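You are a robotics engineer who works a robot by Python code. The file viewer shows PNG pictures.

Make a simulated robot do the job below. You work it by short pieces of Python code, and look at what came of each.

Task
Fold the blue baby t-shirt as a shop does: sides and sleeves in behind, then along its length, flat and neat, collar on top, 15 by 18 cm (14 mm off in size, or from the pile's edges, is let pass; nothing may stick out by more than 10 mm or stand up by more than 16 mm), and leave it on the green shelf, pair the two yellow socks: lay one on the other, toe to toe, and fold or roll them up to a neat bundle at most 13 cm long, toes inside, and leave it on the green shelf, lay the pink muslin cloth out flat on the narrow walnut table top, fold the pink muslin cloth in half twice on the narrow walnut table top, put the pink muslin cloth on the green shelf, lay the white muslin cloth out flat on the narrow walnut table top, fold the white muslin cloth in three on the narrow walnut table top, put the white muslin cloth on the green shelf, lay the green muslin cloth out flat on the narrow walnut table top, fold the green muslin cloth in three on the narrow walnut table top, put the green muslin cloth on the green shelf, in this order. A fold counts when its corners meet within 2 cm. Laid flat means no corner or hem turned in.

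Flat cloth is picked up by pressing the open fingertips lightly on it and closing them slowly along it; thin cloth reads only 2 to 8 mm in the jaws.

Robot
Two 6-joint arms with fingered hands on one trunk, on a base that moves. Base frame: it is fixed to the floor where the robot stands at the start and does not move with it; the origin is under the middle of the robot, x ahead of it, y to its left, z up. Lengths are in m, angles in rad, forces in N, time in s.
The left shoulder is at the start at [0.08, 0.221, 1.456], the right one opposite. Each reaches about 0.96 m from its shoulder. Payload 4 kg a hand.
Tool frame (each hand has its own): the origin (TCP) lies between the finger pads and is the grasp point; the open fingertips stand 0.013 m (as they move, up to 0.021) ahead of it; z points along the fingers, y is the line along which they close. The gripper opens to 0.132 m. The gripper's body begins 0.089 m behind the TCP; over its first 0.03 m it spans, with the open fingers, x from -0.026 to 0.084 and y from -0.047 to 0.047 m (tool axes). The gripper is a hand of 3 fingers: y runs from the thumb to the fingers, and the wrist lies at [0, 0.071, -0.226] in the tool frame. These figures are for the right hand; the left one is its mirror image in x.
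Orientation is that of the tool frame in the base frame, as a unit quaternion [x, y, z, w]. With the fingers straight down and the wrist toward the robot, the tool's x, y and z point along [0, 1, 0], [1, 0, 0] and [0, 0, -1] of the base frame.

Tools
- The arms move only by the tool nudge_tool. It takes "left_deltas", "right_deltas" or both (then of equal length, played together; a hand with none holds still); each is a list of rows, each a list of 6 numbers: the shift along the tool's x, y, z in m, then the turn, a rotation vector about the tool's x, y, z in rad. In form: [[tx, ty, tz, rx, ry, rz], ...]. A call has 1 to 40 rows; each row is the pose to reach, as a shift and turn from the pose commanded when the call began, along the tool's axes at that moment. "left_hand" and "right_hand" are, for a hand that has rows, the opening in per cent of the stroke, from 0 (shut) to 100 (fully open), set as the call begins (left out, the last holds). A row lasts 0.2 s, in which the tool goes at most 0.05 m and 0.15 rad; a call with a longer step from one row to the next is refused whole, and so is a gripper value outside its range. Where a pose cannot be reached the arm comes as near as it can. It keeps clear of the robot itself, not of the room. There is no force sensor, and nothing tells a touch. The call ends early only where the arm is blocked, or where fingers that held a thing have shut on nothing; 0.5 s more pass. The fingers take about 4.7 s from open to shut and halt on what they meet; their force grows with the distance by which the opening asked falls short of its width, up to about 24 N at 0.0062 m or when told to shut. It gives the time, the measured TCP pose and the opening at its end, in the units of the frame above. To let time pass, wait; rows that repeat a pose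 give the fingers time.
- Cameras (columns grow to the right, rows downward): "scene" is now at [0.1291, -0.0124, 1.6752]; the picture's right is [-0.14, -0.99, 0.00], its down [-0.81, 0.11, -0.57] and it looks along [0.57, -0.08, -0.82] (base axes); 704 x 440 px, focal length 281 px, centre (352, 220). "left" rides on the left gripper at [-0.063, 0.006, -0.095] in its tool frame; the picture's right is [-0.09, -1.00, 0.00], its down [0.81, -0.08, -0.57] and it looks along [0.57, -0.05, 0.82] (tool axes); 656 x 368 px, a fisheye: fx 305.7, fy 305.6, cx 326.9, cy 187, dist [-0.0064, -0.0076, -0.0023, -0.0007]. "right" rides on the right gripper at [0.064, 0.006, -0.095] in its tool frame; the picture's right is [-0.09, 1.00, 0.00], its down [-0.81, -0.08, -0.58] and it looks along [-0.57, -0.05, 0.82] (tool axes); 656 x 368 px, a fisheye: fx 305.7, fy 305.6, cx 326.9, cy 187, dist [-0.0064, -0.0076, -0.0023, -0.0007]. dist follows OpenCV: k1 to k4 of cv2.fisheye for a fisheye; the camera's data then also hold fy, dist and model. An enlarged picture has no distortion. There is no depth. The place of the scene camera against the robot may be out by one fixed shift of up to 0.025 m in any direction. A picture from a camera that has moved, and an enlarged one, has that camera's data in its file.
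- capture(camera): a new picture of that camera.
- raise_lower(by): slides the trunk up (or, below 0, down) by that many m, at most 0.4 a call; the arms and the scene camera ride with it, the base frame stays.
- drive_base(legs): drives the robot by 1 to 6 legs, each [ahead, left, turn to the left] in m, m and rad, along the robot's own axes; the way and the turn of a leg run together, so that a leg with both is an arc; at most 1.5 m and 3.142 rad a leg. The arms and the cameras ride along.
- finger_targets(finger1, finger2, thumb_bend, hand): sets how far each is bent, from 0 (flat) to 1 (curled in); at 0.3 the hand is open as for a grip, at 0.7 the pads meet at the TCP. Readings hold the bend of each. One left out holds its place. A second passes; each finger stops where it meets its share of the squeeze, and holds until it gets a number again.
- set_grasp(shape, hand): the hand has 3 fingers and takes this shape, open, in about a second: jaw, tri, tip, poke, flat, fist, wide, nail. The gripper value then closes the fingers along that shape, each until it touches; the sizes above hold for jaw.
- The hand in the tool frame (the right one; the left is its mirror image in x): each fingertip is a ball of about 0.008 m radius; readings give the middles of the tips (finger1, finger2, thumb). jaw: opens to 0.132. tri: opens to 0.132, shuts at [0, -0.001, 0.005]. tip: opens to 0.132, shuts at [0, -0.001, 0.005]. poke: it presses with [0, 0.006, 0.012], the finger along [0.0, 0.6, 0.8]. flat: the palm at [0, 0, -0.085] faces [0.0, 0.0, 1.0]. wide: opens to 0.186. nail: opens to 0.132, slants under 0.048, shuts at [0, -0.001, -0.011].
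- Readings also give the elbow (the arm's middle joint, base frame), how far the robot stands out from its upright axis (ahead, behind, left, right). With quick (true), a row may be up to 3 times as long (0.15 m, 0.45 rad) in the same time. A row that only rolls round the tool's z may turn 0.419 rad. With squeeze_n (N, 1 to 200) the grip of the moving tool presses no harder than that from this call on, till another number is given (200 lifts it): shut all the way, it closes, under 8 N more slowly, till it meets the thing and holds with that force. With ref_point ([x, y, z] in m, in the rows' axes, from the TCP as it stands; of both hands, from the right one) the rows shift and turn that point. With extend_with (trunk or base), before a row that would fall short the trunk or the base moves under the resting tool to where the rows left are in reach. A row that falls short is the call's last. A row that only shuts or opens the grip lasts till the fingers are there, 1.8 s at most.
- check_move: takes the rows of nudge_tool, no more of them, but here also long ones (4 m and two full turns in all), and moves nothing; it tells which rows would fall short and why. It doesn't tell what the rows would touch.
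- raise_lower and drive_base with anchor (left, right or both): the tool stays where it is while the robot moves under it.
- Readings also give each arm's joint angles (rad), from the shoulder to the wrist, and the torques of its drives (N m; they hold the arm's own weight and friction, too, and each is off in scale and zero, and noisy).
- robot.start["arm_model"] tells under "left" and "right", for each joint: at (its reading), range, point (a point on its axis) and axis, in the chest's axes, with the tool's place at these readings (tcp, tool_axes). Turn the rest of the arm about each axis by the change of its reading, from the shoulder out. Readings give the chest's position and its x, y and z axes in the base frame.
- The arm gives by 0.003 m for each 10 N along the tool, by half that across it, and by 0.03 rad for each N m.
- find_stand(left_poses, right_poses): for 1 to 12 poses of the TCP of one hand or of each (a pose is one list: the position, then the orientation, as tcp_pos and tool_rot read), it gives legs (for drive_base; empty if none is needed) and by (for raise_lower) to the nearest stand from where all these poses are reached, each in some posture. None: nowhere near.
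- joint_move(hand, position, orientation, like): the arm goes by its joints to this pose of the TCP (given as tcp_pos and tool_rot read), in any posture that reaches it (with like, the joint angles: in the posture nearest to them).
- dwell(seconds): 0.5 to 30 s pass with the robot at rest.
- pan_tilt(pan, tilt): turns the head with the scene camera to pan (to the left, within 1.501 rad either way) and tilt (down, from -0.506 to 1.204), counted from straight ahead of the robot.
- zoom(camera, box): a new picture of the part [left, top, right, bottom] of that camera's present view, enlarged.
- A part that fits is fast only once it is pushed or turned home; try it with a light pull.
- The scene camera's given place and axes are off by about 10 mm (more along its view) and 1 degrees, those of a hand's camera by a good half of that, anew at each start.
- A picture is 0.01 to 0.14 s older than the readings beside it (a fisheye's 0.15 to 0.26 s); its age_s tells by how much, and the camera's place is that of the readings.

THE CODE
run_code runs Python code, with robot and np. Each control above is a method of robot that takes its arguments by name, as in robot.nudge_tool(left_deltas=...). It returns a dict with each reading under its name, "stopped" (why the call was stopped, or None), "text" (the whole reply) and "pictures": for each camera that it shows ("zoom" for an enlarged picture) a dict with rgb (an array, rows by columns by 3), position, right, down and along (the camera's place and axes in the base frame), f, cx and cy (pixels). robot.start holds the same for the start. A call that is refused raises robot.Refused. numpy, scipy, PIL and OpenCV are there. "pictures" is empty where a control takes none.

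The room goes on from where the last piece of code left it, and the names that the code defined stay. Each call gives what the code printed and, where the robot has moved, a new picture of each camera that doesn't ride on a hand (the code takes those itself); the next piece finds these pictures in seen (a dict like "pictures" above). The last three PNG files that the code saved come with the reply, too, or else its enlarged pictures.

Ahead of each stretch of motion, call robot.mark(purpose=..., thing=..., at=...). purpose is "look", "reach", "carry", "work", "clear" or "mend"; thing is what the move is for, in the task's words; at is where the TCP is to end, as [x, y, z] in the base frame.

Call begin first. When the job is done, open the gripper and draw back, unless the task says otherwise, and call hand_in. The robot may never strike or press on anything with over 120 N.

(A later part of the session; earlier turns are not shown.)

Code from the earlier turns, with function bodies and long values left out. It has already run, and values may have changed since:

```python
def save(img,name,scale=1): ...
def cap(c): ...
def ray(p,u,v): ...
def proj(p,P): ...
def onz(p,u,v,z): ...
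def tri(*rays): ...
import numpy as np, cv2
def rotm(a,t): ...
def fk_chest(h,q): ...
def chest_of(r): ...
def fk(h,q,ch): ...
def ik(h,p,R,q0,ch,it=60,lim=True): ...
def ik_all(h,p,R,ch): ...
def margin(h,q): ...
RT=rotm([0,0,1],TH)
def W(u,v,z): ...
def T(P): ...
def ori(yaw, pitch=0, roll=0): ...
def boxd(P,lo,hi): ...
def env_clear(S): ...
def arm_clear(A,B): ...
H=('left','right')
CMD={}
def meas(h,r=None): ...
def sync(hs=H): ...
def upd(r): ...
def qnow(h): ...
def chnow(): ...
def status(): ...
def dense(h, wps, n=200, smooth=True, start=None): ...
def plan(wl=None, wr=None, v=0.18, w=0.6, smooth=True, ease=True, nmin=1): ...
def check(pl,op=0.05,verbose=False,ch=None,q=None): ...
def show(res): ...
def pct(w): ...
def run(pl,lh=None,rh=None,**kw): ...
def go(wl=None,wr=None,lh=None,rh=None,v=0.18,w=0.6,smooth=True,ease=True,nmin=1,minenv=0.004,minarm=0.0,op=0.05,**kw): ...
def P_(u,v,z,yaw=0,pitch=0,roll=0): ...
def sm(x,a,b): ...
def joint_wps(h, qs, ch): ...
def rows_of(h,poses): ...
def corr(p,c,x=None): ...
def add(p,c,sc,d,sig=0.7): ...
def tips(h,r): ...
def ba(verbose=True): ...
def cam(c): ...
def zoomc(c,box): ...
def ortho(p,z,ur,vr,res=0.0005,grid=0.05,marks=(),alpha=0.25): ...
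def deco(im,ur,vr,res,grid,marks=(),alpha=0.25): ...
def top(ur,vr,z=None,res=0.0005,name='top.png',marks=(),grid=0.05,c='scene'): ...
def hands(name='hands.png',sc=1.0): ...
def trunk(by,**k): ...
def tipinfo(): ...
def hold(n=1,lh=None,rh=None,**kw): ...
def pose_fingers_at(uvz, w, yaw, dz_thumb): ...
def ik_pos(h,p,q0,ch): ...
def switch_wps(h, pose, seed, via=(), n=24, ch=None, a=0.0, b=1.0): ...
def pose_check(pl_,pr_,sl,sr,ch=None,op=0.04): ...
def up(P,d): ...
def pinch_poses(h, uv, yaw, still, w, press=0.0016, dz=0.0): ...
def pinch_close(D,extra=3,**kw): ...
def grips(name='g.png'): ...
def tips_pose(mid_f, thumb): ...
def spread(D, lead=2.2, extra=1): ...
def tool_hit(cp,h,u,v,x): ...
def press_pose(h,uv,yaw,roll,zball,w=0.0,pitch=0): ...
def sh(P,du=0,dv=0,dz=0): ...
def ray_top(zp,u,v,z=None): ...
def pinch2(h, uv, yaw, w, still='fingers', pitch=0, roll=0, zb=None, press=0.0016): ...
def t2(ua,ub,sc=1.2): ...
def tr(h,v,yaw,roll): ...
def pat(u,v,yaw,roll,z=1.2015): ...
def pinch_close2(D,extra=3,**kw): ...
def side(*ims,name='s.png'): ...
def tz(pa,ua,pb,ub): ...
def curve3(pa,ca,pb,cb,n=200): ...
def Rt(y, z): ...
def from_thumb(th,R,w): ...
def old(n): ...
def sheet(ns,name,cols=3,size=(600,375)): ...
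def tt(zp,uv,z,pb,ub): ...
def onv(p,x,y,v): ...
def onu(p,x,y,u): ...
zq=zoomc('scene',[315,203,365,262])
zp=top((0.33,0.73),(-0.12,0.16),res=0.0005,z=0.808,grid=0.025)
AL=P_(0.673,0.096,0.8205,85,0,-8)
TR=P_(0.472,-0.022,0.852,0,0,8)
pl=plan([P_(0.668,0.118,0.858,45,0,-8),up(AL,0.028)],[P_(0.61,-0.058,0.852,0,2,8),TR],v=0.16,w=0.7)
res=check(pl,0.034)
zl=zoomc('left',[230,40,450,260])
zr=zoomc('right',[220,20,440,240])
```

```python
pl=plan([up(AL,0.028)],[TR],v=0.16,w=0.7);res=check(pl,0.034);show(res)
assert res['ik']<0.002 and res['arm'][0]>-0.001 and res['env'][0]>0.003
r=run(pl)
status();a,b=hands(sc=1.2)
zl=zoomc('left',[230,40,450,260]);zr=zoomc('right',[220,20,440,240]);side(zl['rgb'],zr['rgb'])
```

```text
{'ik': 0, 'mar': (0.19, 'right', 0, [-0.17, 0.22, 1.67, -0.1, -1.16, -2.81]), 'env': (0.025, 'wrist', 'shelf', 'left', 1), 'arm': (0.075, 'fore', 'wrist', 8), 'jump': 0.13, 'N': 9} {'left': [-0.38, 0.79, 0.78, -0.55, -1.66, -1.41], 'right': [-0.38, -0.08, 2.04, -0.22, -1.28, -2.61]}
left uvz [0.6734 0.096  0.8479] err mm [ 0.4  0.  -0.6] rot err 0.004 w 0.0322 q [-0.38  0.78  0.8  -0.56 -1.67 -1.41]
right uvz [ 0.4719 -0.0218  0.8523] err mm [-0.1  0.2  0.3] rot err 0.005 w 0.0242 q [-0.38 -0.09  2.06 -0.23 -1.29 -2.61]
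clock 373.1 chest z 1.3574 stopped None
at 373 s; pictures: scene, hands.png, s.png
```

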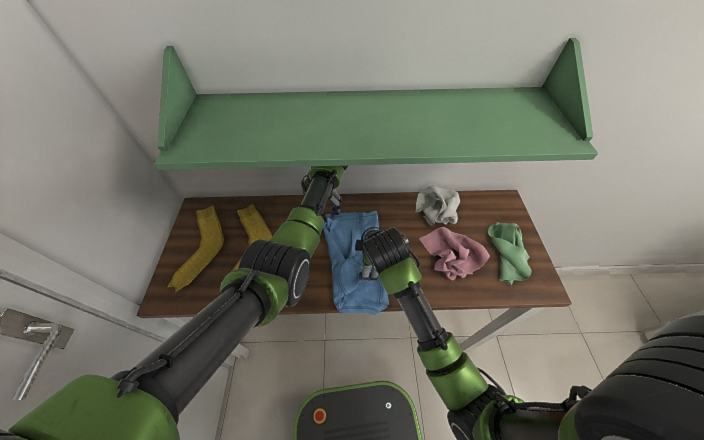

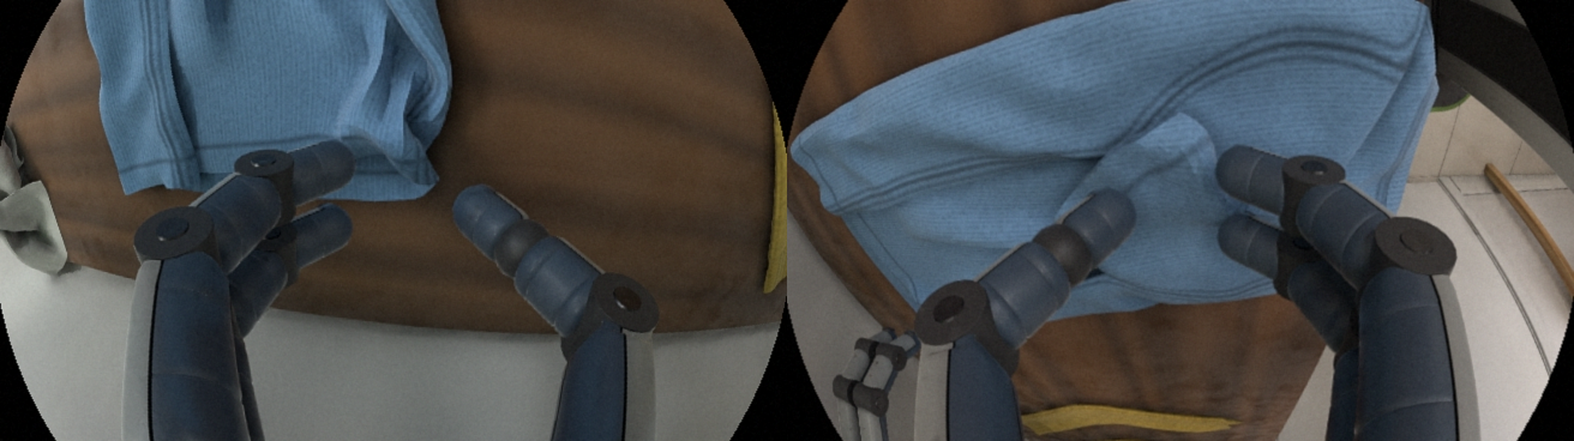

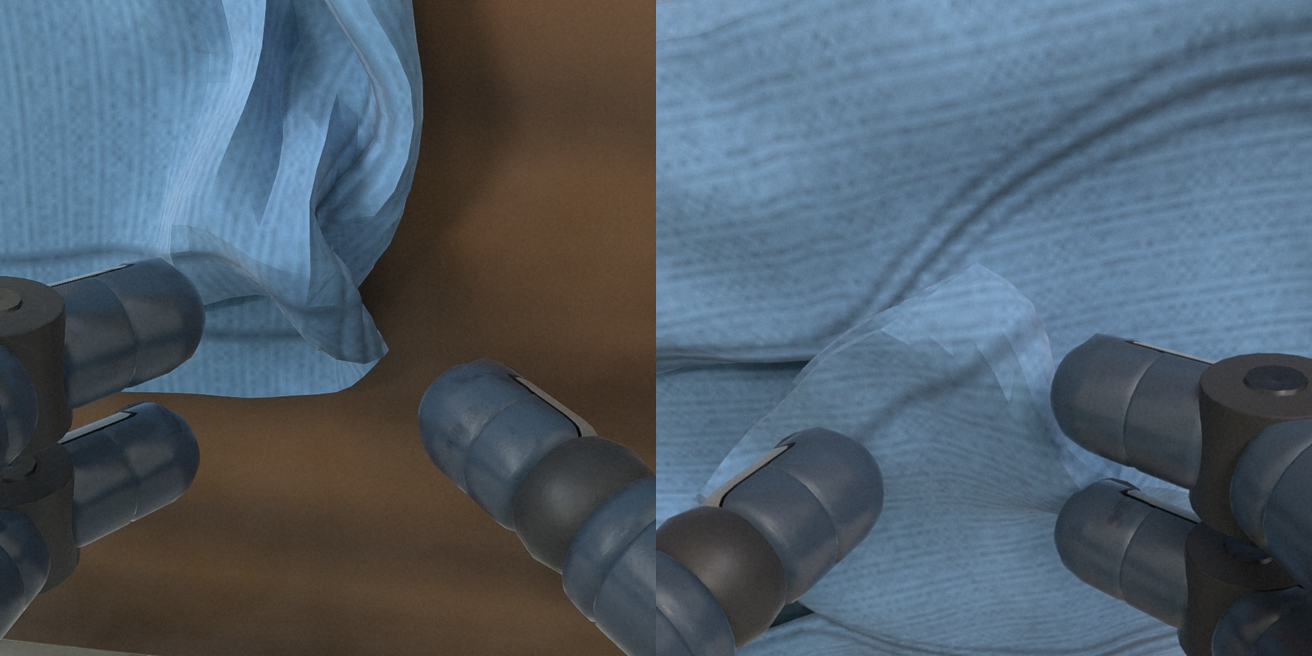

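```python
for uv,px in (((0.469,-0.033),(378,300)),((0.478,-0.037),(322,265)),((0.474,-0.012),(420,480)),((0.533,0.003),(45,497))):
    print(tt(zp,uv,0.808,zr,px))
AL,BL=pinch2('left',(0.678,0.116),85,0.032,'thumb',pitch=0,roll=-3,zb=0.8150)
print(T(AL[0]),T(BL[0]),T(AL[0]+AL[1]@np.array([0,0.0245,0.005])))
```

```text
(array([ 0.4614, -0.0329,  0.8221]), 0.0017)
(array([ 0.4705, -0.0376,  0.8195]), 0.0027)
(array([ 0.4574, -0.0115,  0.8412]), 0.002)
(array([0.5271, 0.0033, 0.8189]), 0.0002)
[0.6758 0.0913 0.8203] [0.6774 0.1097 0.8193] [0.6737 0.0667 0.8166]
at 373 s; pictures: none, as the robot has not moved
```

```python
AR=P_(0.462,-0.020,0.8315,0,0,6);BR=P_(0.461,-0.020,0.8315,0,0,6)
robot.mark(purpose='mend',thing='blue baby t-shirt',at=BL[0].tolist())
r=go([up(AL,0.012),AL],[up(AR,0.012),AR],v=0.05,op=0.032,minenv=0.002)
zl0=zoomc('left',[230,60,450,280]);zr0=zoomc('right',[220,60,440,280])
r=pinch_close({'left':(AL,BL),'right':(AR,BR)},extra=2)
status();a,b=hands(sc=1.2)
zl=zoomc('left',[230,60,450,280]);zr=zoomc('right',[220,60,440,280])
save(np.vstack([np.hstack([zl0['rgb'],zr0['rgb']]),np.hstack([zl['rgb'],zr['rgb']])]),'s.png',0.75)
```

```text
left uvz [0.6775 0.1094 0.8195] err mm [ 0.  -0.3  0.2] rot err 0.005 w 0.0 q [-0.39  0.85  0.57 -0.63 -1.57 -1.33]
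right uvz [ 0.4611 -0.0201  0.8321] err mm [ 0.1 -0.1  0.6] rot err 0.004 w 0.0 q [-0.42 -0.12  2.02 -0.28 -1.26 -2.57]
clock 377.0 chest z 1.3574 stopped None
at 378 s; pictures: scene, hands.png, s.png
```

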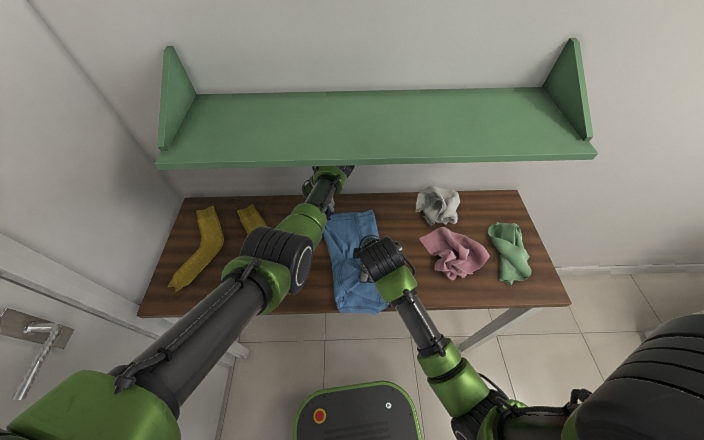

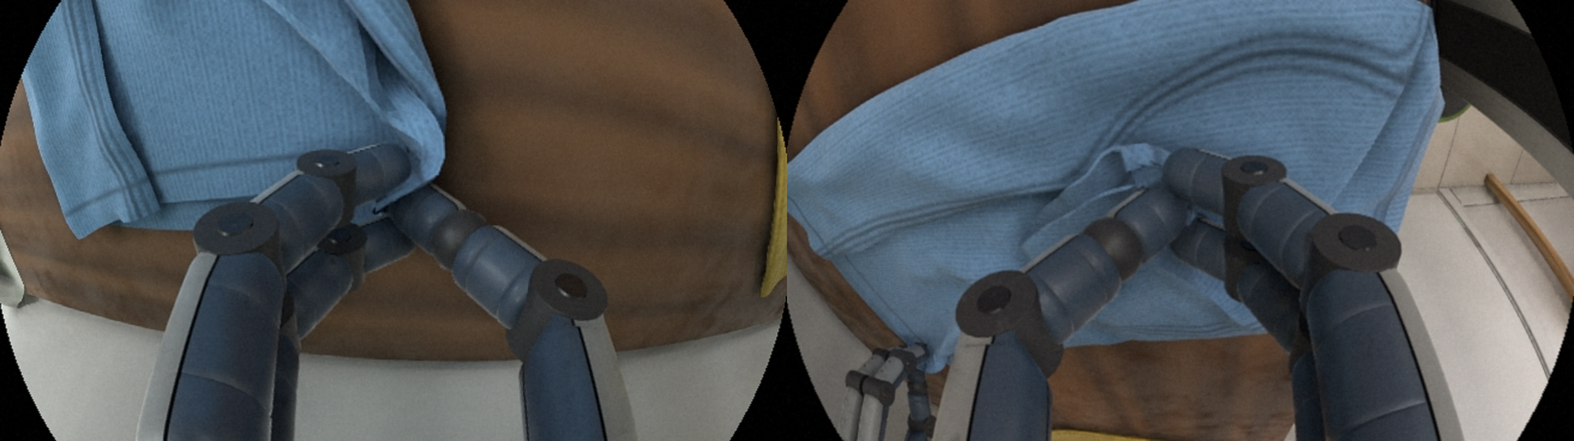

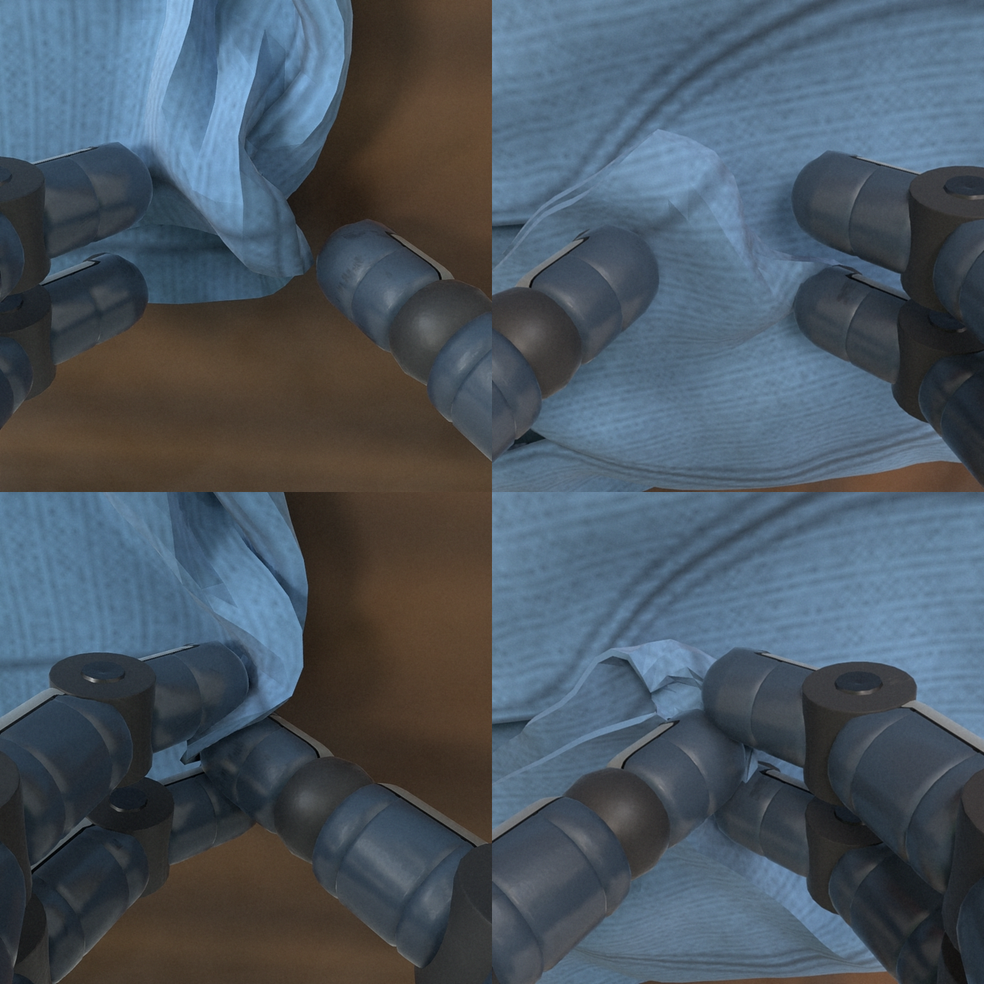

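```python
robot.mark(purpose='mend',thing='blue baby t-shirt',at=W(0.690,0.075,0.856).tolist())
r=go([P_(0.686,0.100,0.842,85,0,-3),P_(0.690,0.076,0.857,85,4,-6)],[P_(0.452,-0.016,0.850,0,0,6),P_(0.442,-0.018,0.866,0,0,6)],v=0.05,op=0.0,minenv=0.002)
status();a,b=hands(sc=1.2)
zp=top((0.33,0.73),(-0.12,0.16),res=0.0005,z=0.808,grid=0.025)
zl=zoomc('left',[200,0,460,240]);save(zl['rgb'],'zl.png')
```

```text
left uvz [0.6904 0.0758 0.8563] err mm [ 0.4 -0.2 -0.7] rot err 0.004 w 0.0 q [-0.43  0.82  0.74 -0.6  -1.63 -1.33]
right uvz [ 0.4425 -0.0181  0.8659] err mm [ 0.5 -0.1 -0.1] rot err 0.004 w 0.0 q [-0.46 -0.13  2.14 -0.29 -1.36 -2.57]
clock 379.9 chest z 1.3574 stopped None
at 381 s; pictures: scene, hands.png, top.png, zl.png
```

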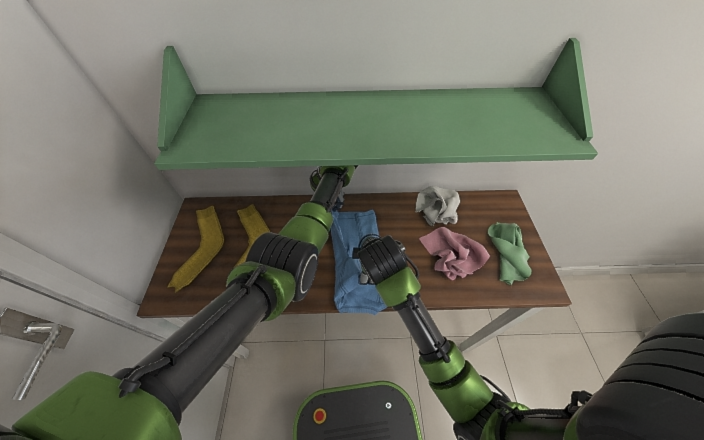

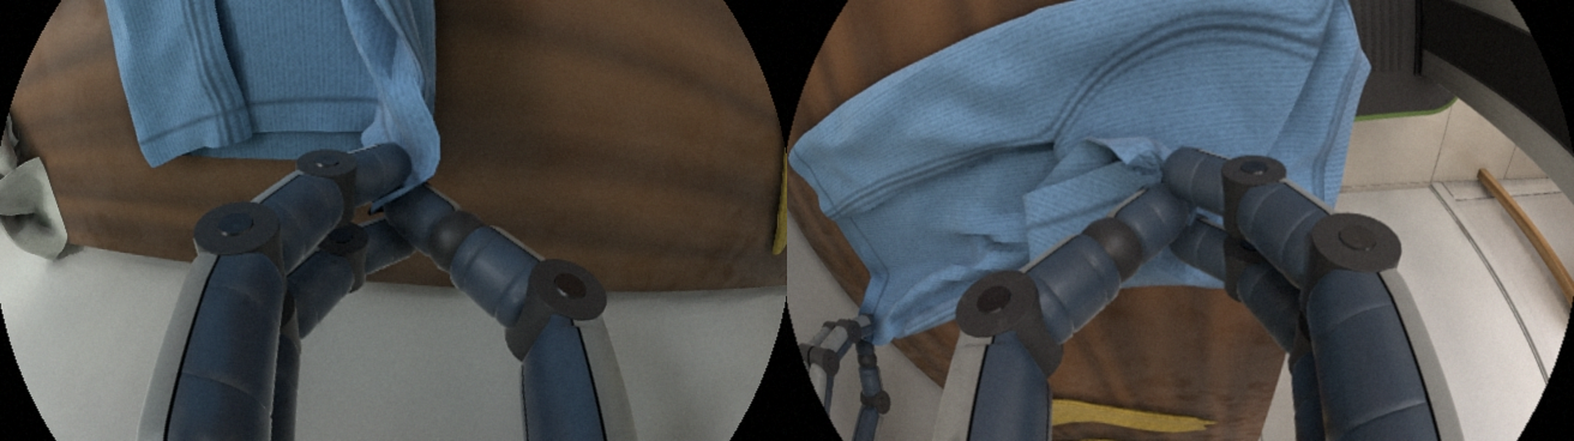

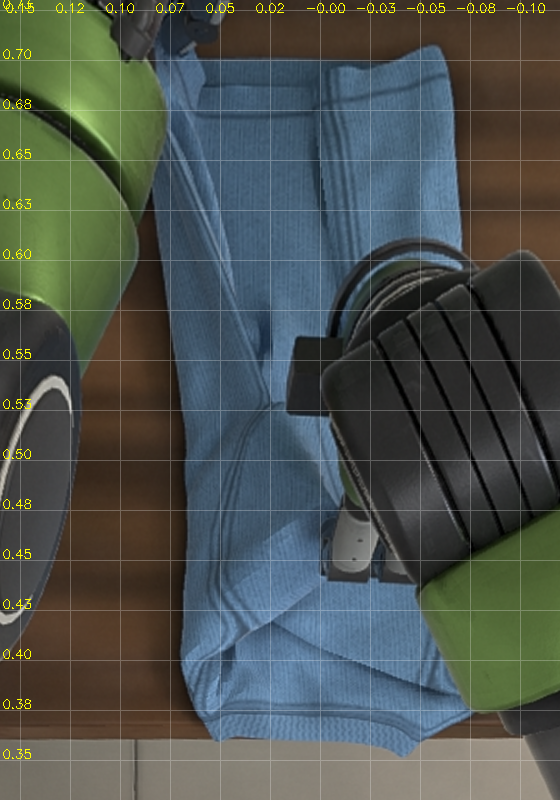

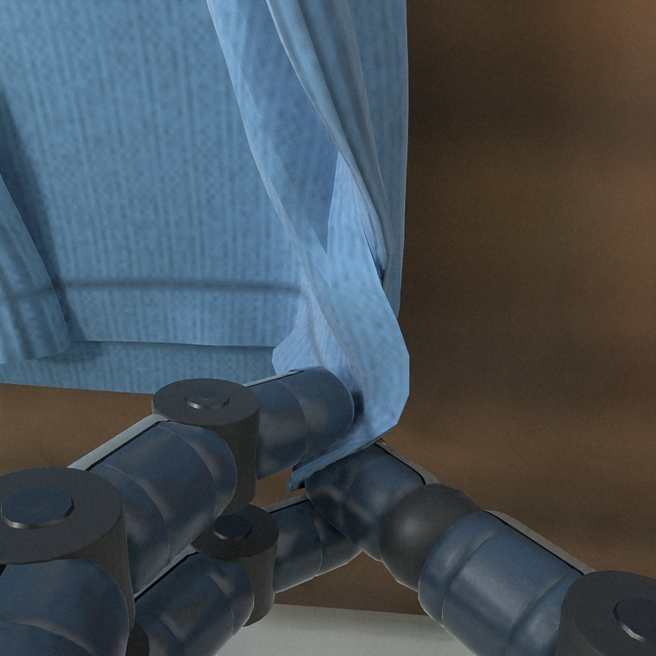

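```python
print([np.round(T(onz(zl,*p,0.812)),3) for p in ((407,0),(405,150),(400,310))])
robot.mark(purpose='mend',thing='blue baby t-shirt',at=W(0.692,0.036,0.824).tolist())
r=go([P_(0.692,0.056,0.853,85,4,-6),P_(0.692,0.040,0.838,85,4,-4),P_(0.692,0.036,0.824,85,4,-2)],[P_(0.441,-0.023,0.856,0,0,6),P_(0.441,-0.028,0.843,0,0,6),P_(0.442,-0.030,0.831,0,0,6)],v=0.05,op=0.0,minenv=0.002)
status();a,b=hands(sc=1.2)
zp=top((0.33,0.73),(-0.12,0.16),res=0.0005,z=0.808,grid=0.025)
zl=zoomc('left',[200,0,460,240]);save(zl['rgb'],'zl.png')
```

```text
[array([0.622, 0.082, 0.812]), array([0.644, 0.084, 0.812]), array([0.675, 0.085, 0.812])]
{'ik': 0.0142, 'mar': (0.03, 'left', 5, [-0.49, 1.12, 0.06, -0.65, -1.37, -1.06]), 'env': (0.007, 'fore', 'shelf', 'left', 5), 'arm': (0.048, 'fore', 'wrist', 3), 'jump': 0.29, 'N': 8} {'left': [-0.5, 1.11, 0.06, -0.66, -1.39, -1.05], 'right': [-0.42, -0.17, 2.07, -0.28, -1.25, -2.57]}
Traceback (most recent call last):
  File "code181", line 3, in <module>
    r=go([P_(0.692,0.056,0.853,85,4,-6),P_(0.692,0.040,0.838,85,4,-4),P_(0.692,0.036,0.824,85,4,-2)],[P_(0.441,-0.023,0.856,0,0,6),P_(0.441,-0.028,0.843,0,0,6),P_(0.442,-0.030,0.831,0,0,6)],v=0.05,op=0.0,minenv=0.002)
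RuntimeError: plan check failed
at 381 s; pictures: none, as the robot has not moved
```

```python
r=go([P_(0.692,0.056,0.853,85,9,-7),P_(0.692,0.040,0.838,85,12,-7),P_(0.692,0.036,0.825,85,14,-7)],[P_(0.441,-0.023,0.856,0,0,6),P_(0.441,-0.028,0.843,0,0,6),P_(0.442,-0.030,0.831,0,0,6)],v=0.05,op=0.0,minenv=0.002)
status();a,b=hands(sc=1.2)
zp=top((0.33,0.73),(-0.12,0.16),res=0.0005,z=0.808,grid=0.025)
zl=zoomc('left',[200,0,460,240]);save(zl['rgb'],'zl.png')
```

```text
left uvz [0.6922 0.0358 0.8246] err mm [ 0.2 -0.2 -0.4] rot err 0.006 w 0.0 q [-0.5   0.74  0.79 -0.65 -1.5  -1.15]
right uvz [ 0.4418 -0.0301  0.8308] err mm [-0.2 -0.1 -0.2] rot err 0.004 w 0.0 q [-0.43 -0.18  2.07 -0.28 -1.25 -2.57]
clock 385.9 chest z 1.3574 stopped None
at 387 s; pictures: scene, hands.png, top.png, zl.png
```

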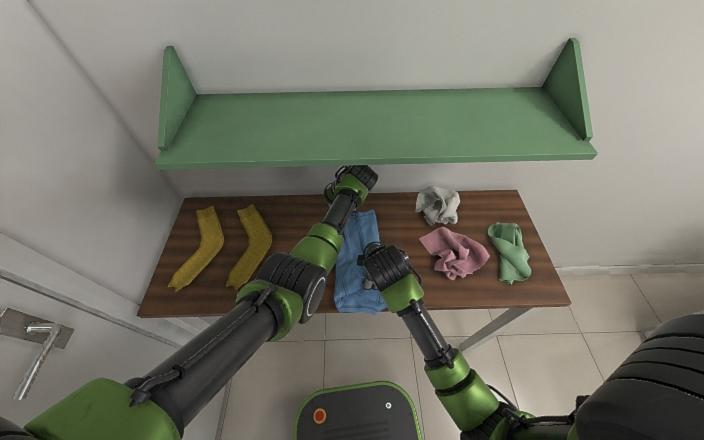

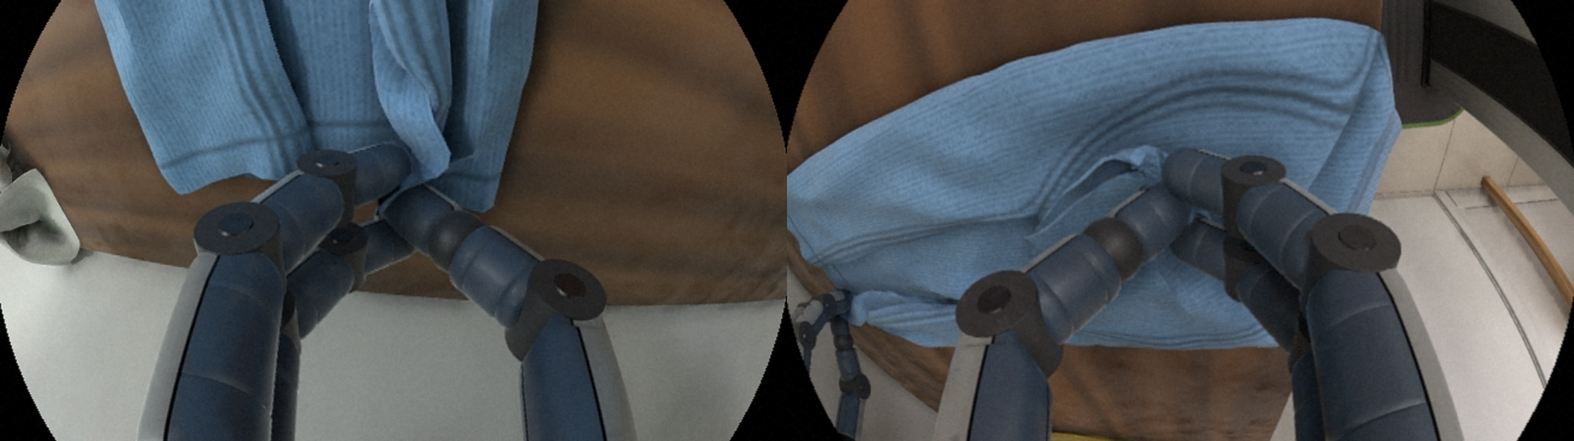

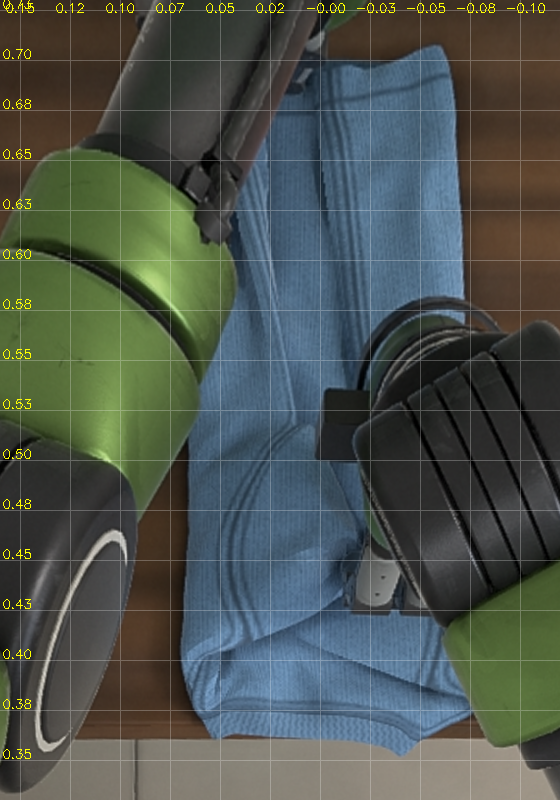

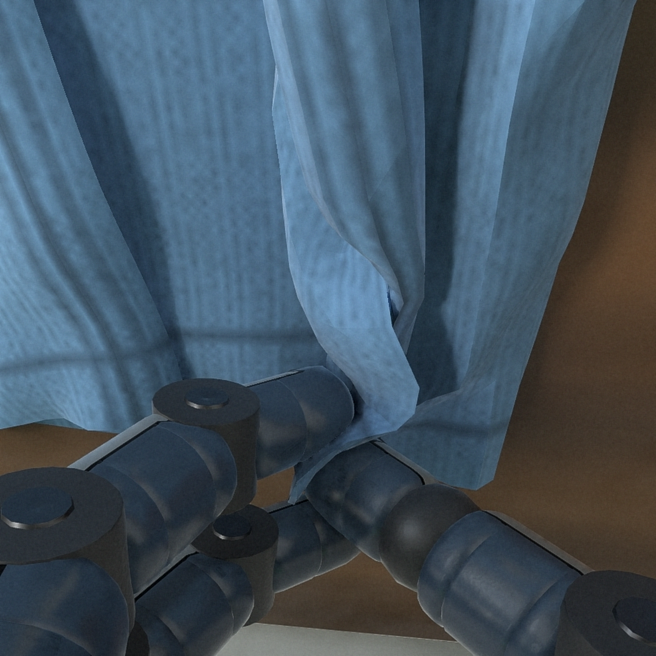

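```python
print([np.round(T(onz(zl,*p,0.81)),3) for p in ((493,483),(560,265),(635,0))])
robot.mark(purpose='mend',thing='blue baby t-shirt',at=W(0.68,0.05,0.86).tolist())
wl=[P_(0.692,0.022,0.8235,85,14,-7),P_(0.690,0.002,0.8225,85,14,-7),P_(0.688,-0.012,0.826,85,14,-7),P_(0.675,0.0,0.856,80,14,-9),P_(0.66,0.075,0.86,30,10,-12)]
wr=[P_(0.442,-0.032,0.831,0,0,6),P_(0.442,-0.036,0.832,0,0,6),P_(0.444,-0.042,0.845,0,0,7),P_(0.46,-0.06,0.87,0,4,10),P_(0.60,-0.085,0.865,0,8,12)]
pl=plan(wl[:3],wr[:3],v=0.04,w=0.6)
sv=dict(CMD);CMD['left']=wl[2];CMD['right']=wr[2];p2=plan(wl[3:],wr[3:],v=0.16,w=0.7);CMD.update(sv)
pl={h:pl[h]+p2[h] for h in H};res=check(pl,0.026);show(res)
assert res['ik']<0.002 and res['arm'][0]>-0.001 and res['env'][0]>0.003
r=run(pl,0.026,0.026)
status();a,b=hands(sc=1.2)
zp=top((0.33,0.73),(-0.12,0.16),res=0.0005,z=0.808,grid=0.025)
```

```text
[array([0.705, 0.067, 0.81 ]), array([0.657, 0.068, 0.81 ]), array([0.625, 0.068, 0.81 ])]
{'ik': 0, 'mar': (0.12, 'right', 17, [-0.09, 0.07, 1.87, 0.01, -1.08, -2.88]), 'env': (0.024, 'fing', 'table', 'left', 5), 'arm': (0.023, 'fore', 'flange', 8), 'jump': 0.22, 'N': 19} {'left': [-0.38, 0.41, 1.41, -0.38, -1.12, -2.23], 'right': [-0.09, 0.09, 1.85, 0.01, -1.08, -2.88]}
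left uvz [0.6598 0.0744 0.8593] err mm [-0.2 -0.6 -0.7] rot err 0.004 w 0.027 q [-0.39  0.4   1.42 -0.39 -1.13 -2.22]
right uvz [ 0.5997 -0.0854  0.8654] err mm [-0.3 -0.4  0.4] rot err 0.005 w 0.0262 q [-0.09  0.08  1.86  0.01 -1.09 -2.88]
clock 391.4 chest z 1.3574 stopped None
at 391 s; pictures: scene, hands.png, top.png
```

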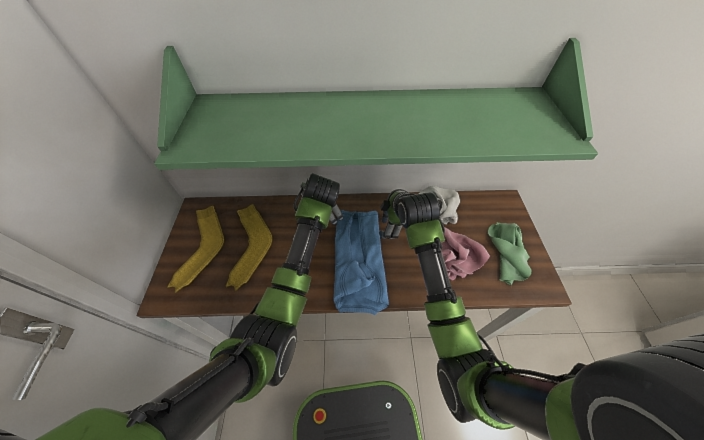

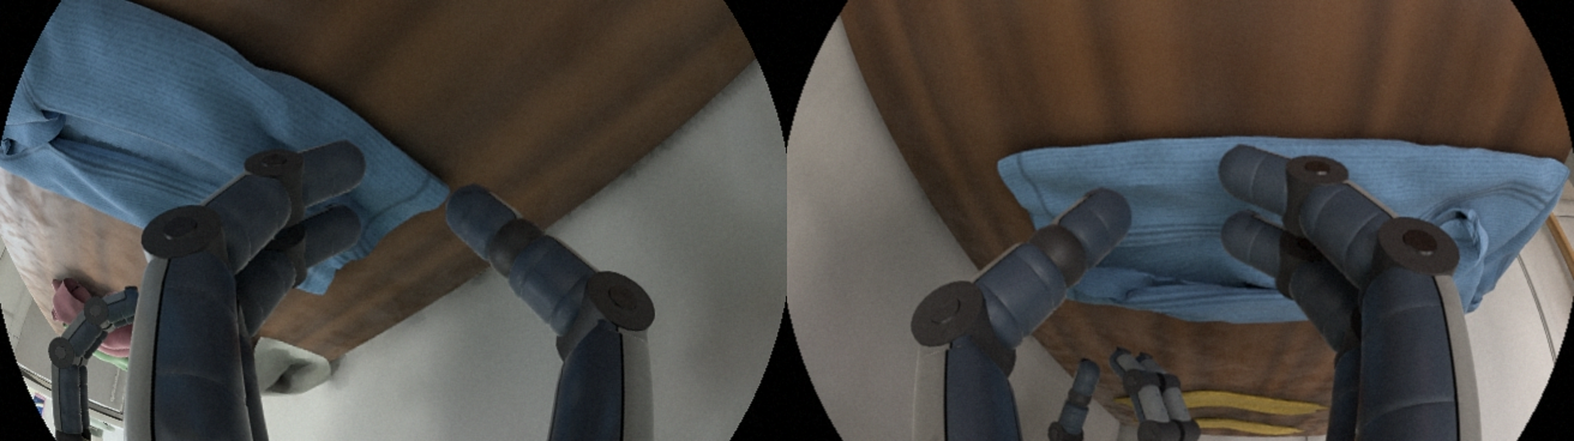

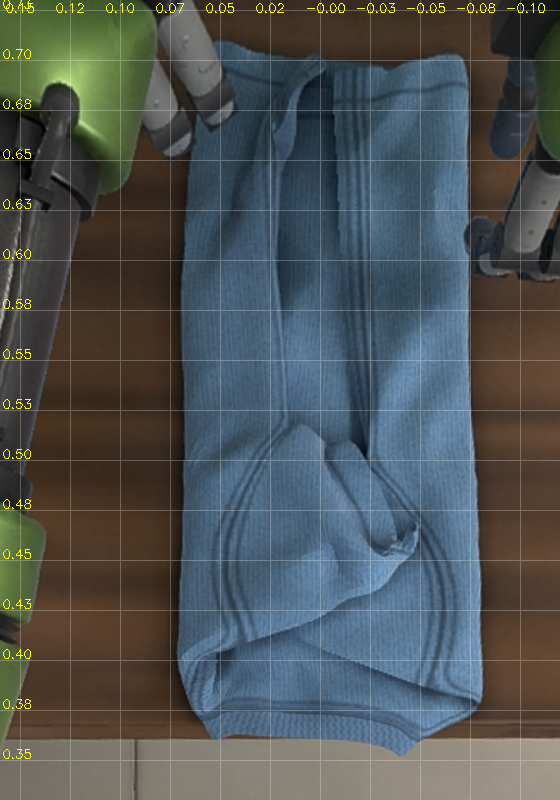

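```python
zq=zoomc('scene',[328,250,396,318]);save(zq['rgb'],'zs.png')
zr=zoomc('right',[500,120,656,280]);zl=zoomc('left',[0,0,200,180]);side(zl['rgb'],zr['rgb'])
```

```text
at 391 s; pictures: zs.png, s.png
```

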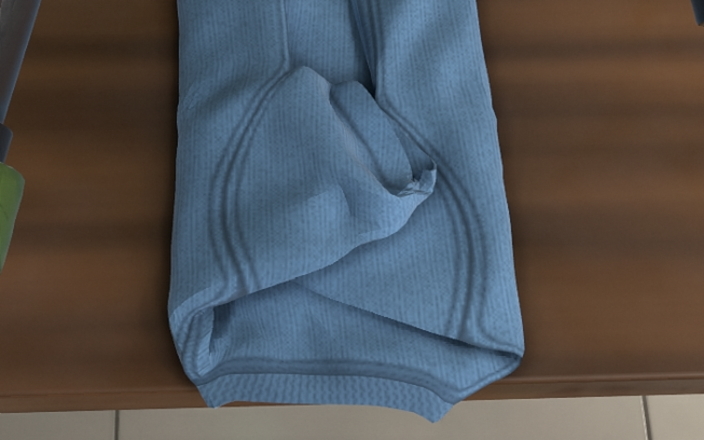

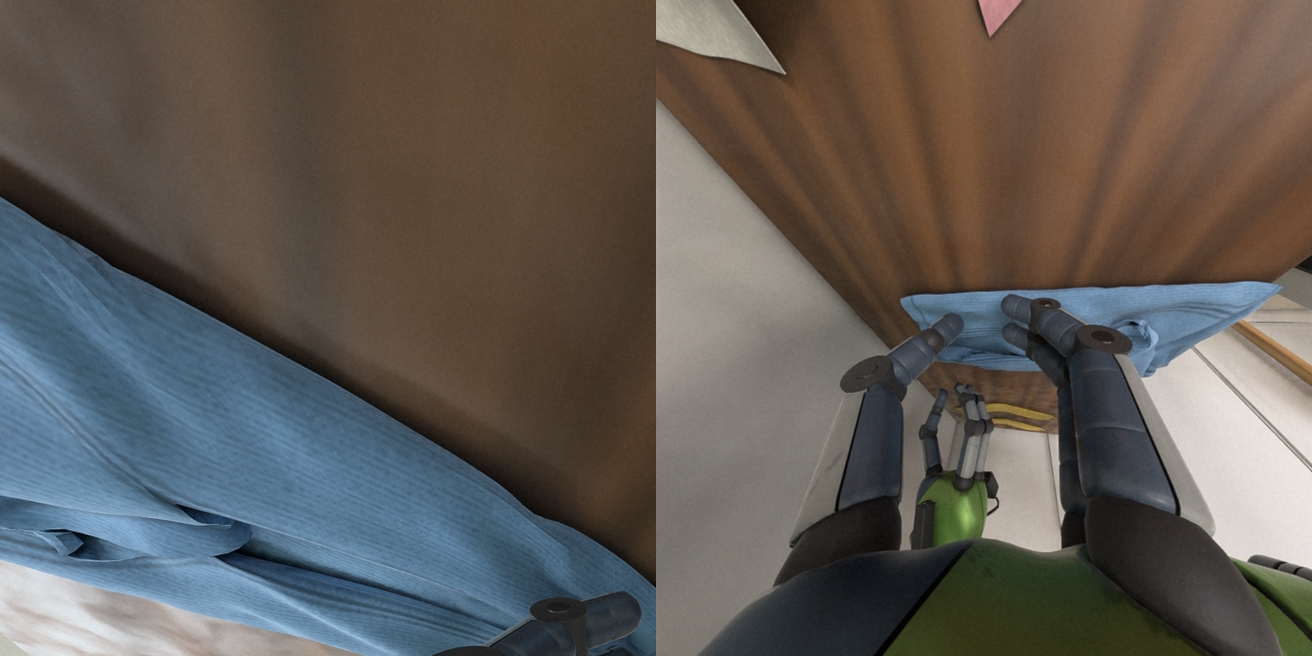

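```python
AL,BL=pinch2('left',(0.667,0.039),-6,0.030,'fingers',pitch=-3.5,roll=-2,zb=0.8112)
AR,BR=pinch2('right',(0.663,-0.051),6,0.030,'fingers',pitch=-3.5,roll=2,zb=0.8116)
robot.mark(purpose='reach',thing='blue baby t-shirt',at=BL[0].tolist())
pl=plan([up(AL,0.03),up(AL,0.014)],[up(AR,0.03),up(AR,0.014)],v=0.14,w=0.6);res=check(pl,0.03);show(res)
pose_check(AL,AR,res['qend']['left'],res['qend']['right'],op=0.03);pose_check(BL,BR,res['qend']['left'],res['qend']['right'],op=0.0)
assert res['ik']<0.002 and res['arm'][0]>-0.001 and res['env'][0]>0.003
r=run(pl,0.030,0.030)
status();a,b=hands(sc=1.2)
ia=ortho(a,0.804,(0.62,0.75),(-0.09,0.09),0.0003,grid=0.01);ib=ortho(b,0.804,(0.62,0.75),(-0.09,0.09),0.0003,grid=0.01);side(ia,ib)
```

```text
{'ik': 0, 'mar': (0.06, 'right', 6, [-0.16, 0.46, 1.32, -0.07, -1.14, -2.94]), 'env': (0.032, 'wrist', 'shelf', 'left', 3), 'arm': (0.009, 'wrist', 'wrist', 7), 'jump': 0.11, 'N': 9} {'left': [-0.4, 0.67, 0.93, -0.1, -0.96, -2.91], 'right': [-0.16, 0.47, 1.26, -0.08, -1.1, -2.94]}
[-0.4   0.68  0.87 -0.1  -0.92 -2.9 ] 0.0 [-0.16  0.47  1.23 -0.08 -1.06 -2.94] 0.0 (0.018, 'fing', 'table') (0.019, 'fing', 'table') (0.009, 'wrist', 'wrist')
[-0.41  0.61  1.   -0.1  -0.97 -2.9 ] 0.0 [-0.17  0.42  1.31 -0.08 -1.09 -2.94] 0.0 (0.019, 'fing', 'table') (0.019, 'fing', 'table') (0.012, 'wrist', 'wrist')
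left uvz [0.6908 0.0363 0.8289] err mm [ 0.2 -0.5  0.1] rot err 0.001 w 0.0306 q [-0.41  0.66  0.96 -0.1  -0.98 -2.9 ]
right uvz [ 0.6867 -0.0489  0.829 ] err mm [ 0.  -0.2 -0.2] rot err 0.004 w 0.0294 q [-0.16  0.46  1.29 -0.08 -1.11 -2.95]
clock 393.8 chest z 1.3574 stopped None
at 394 s; pictures: scene, hands.png, s.png
```

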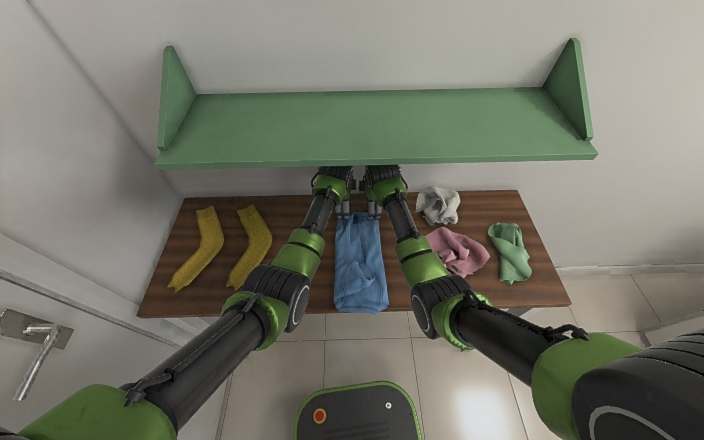

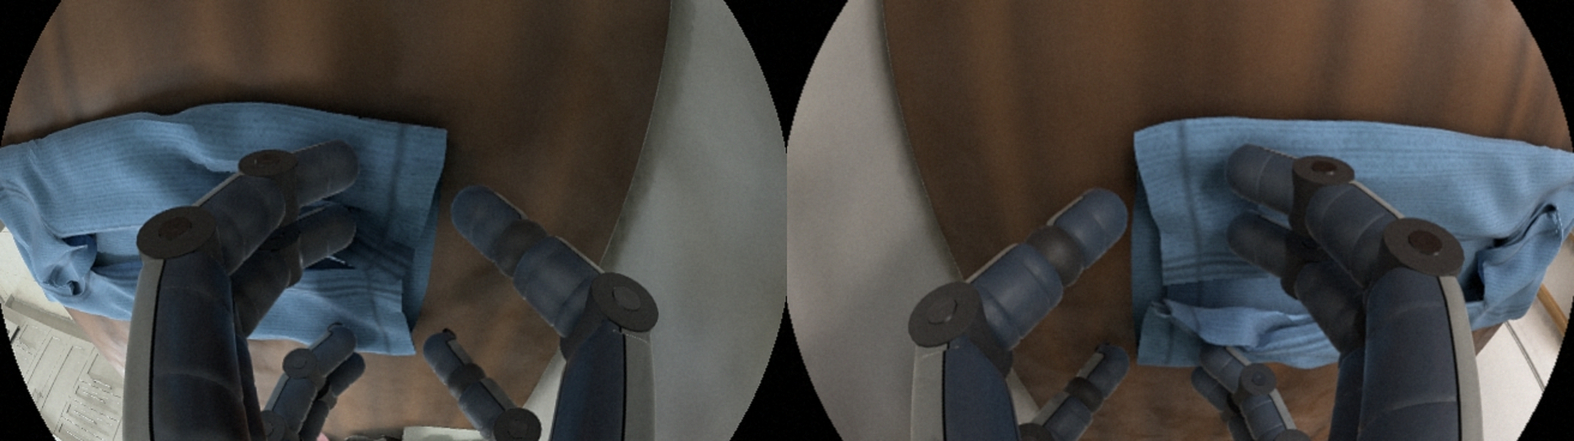

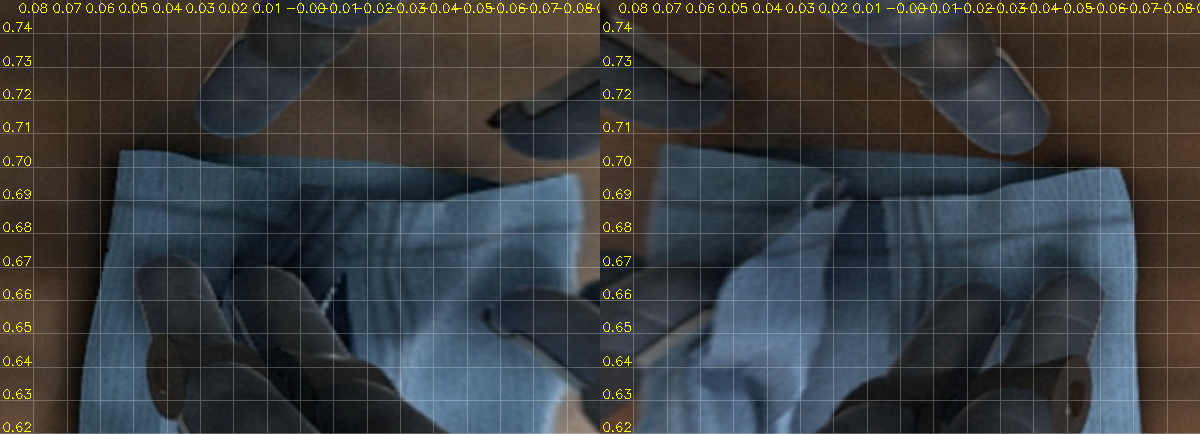

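```python
r=go([AL],[AR],v=0.04,op=0.03,minenv=0.002);status();tipinfo()
r=pinch_close({'left':(AL,BL),'right':(AR,BR)});status()
robot.mark(purpose='work',thing='blue baby t-shirt',at=W(0.41,0.04,0.835).tolist())
r=go([P_(0.671,0.039,0.848,-6,4,-3)],[P_(0.667,-0.051,0.848,5,4,3)],v=0.08,op=0)
a,b=hands(sc=1.2);zl=zoomc('left',[230,60,450,300]);zr=zoomc('right',[220,60,440,300]);side(zl['rgb'],zr['rgb'])
```

```text
left uvz [0.691  0.0367 0.8164] err mm [ 0.3 -0.   1.6] rot err 0.001 w 0.0309 q [-0.41  0.66  0.91 -0.1  -0.93 -2.9 ]
right uvz [ 0.6871 -0.049   0.8172] err mm [ 0.4 -0.2  2. ] rot err 0.001 w 0.0298 q [-0.16  0.46  1.25 -0.08 -1.07 -2.94]
clock 394.9 chest z 1.3576 stopped None
left tips uvz [[0.6694, 0.051, 0.8125], [0.6666, 0.0265, 0.8133], [0.7146, 0.0341, 0.8106]] bend [0.61, 0.61, 0.6] tq [1.4, 19.58, -0.22, 7.54, -0.11, 0.52, -0.15]
right tips uvz [[0.6646, -0.0634, 0.8129], [0.6632, -0.0391, 0.8136], [0.7102, -0.0467, 0.8111]] bend [0.61, 0.61, 0.61] tq [-0.64, 17.73, -0.03, 7.35, -0.12, 0.25, -0.15]
left uvz [0.6739 0.0382 0.8179] err mm [ 0.6 -0.3  2.1] rot err 0.003 w 0.0 q [-0.41  0.6   1.02 -0.11 -0.98 -2.9 ]
right uvz [ 0.6698 -0.0505  0.8179] err mm [0.6 0.1 1.7] rot err 0.003 w 0.0 q [-0.17  0.41  1.33 -0.08 -1.1  -2.94]
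clock 397.3 chest z 1.3574 stopped None
at 400 s; pictures: scene, hands.png, s.png
```

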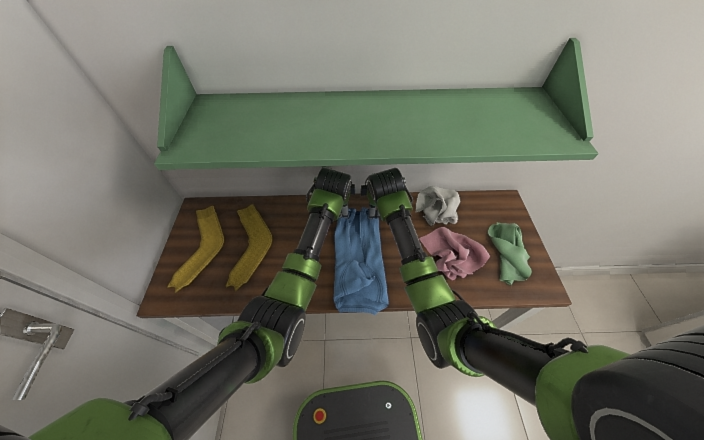

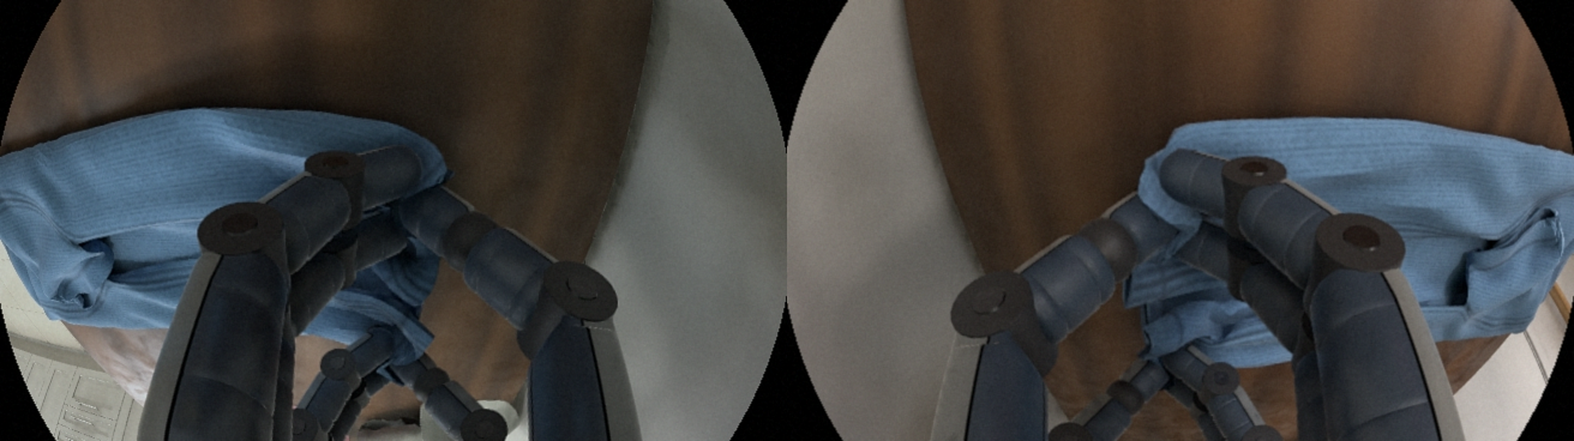

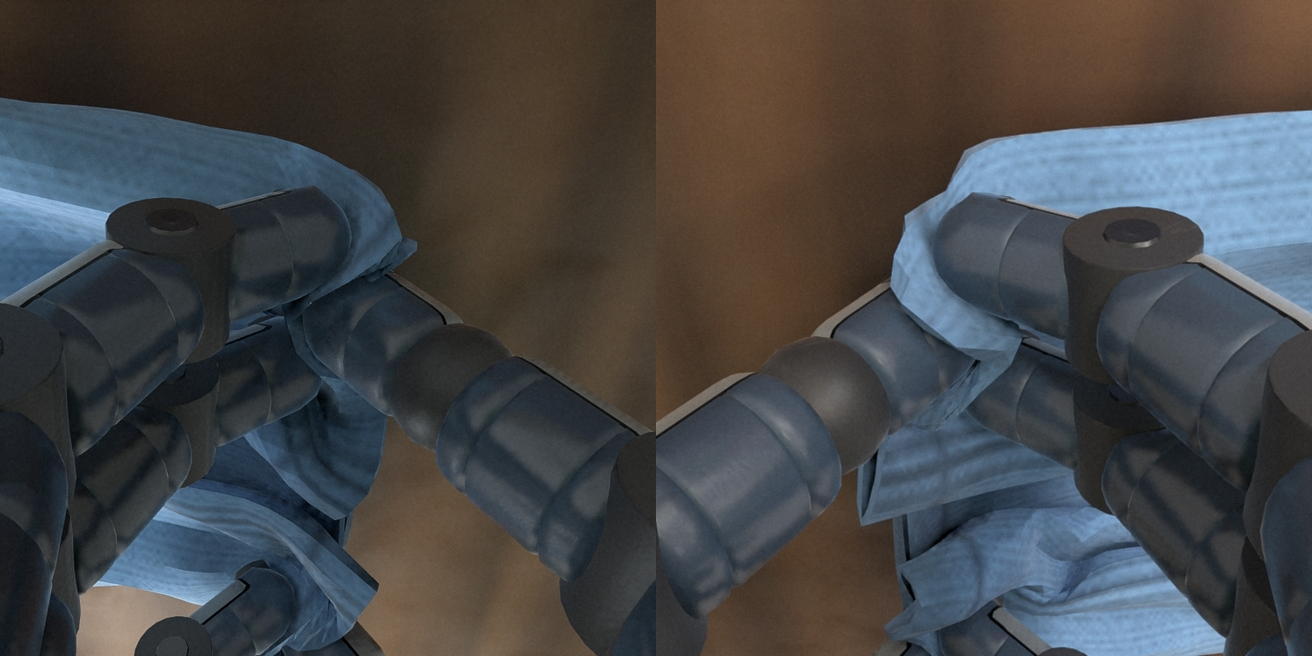

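```python
arc=[(0.635,0.903,22),(0.585,0.944,28),(0.543,0.956,28),(0.475,0.940,28),(0.430,0.893,28)]
wl=[P_(u+0.002,0.039,z,-5,p,-3) for u,z,p in arc];wr=[P_(u-0.003,-0.051,z,4,p,3) for u,z,p in arc]
pl=plan(wl,wr,v=0.11,w=0.5);res=check(pl,0.0);show(res)
assert res['ik']<0.002 and res['arm'][0]>-0.001 and res['env'][0]>0.003
r=run(pl)
status();a,b=hands(sc=1.2)
zp=top((0.33,0.63),(-0.13,0.13),res=0.0005,z=0.815,grid=0.025)
```

```text
{'ik': 0, 'mar': (0.1, 'right', 0, [-0.18, 0.31, 1.54, -0.13, -1.06, -2.9]), 'env': (0.033, 'wrist', 'shelf', 'left', 2), 'arm': (0.018, 'wrist', 'wrist', 3), 'jump': 0.13, 'N': 17} {'left': [-0.79, -0.28, 2.17, -0.7, -0.9, -2.41], 'right': [-0.64, -0.45, 2.29, -0.79, -0.92, -2.29]}
left uvz [0.432  0.0387 0.8931] err mm [-0.  -0.3  0.1] rot err 0.006 w 0.0 q [-0.8  -0.28  2.17 -0.7  -0.91 -2.41]
right uvz [ 0.4267 -0.0507  0.893 ] err mm [-0.3  0.3  0. ] rot err 0.004 w 0.0 q [-0.64 -0.45  2.29 -0.8  -0.92 -2.29]
clock 404.0 chest z 1.3574 stopped None
at 405 s; pictures: scene, hands.png, top.png
```

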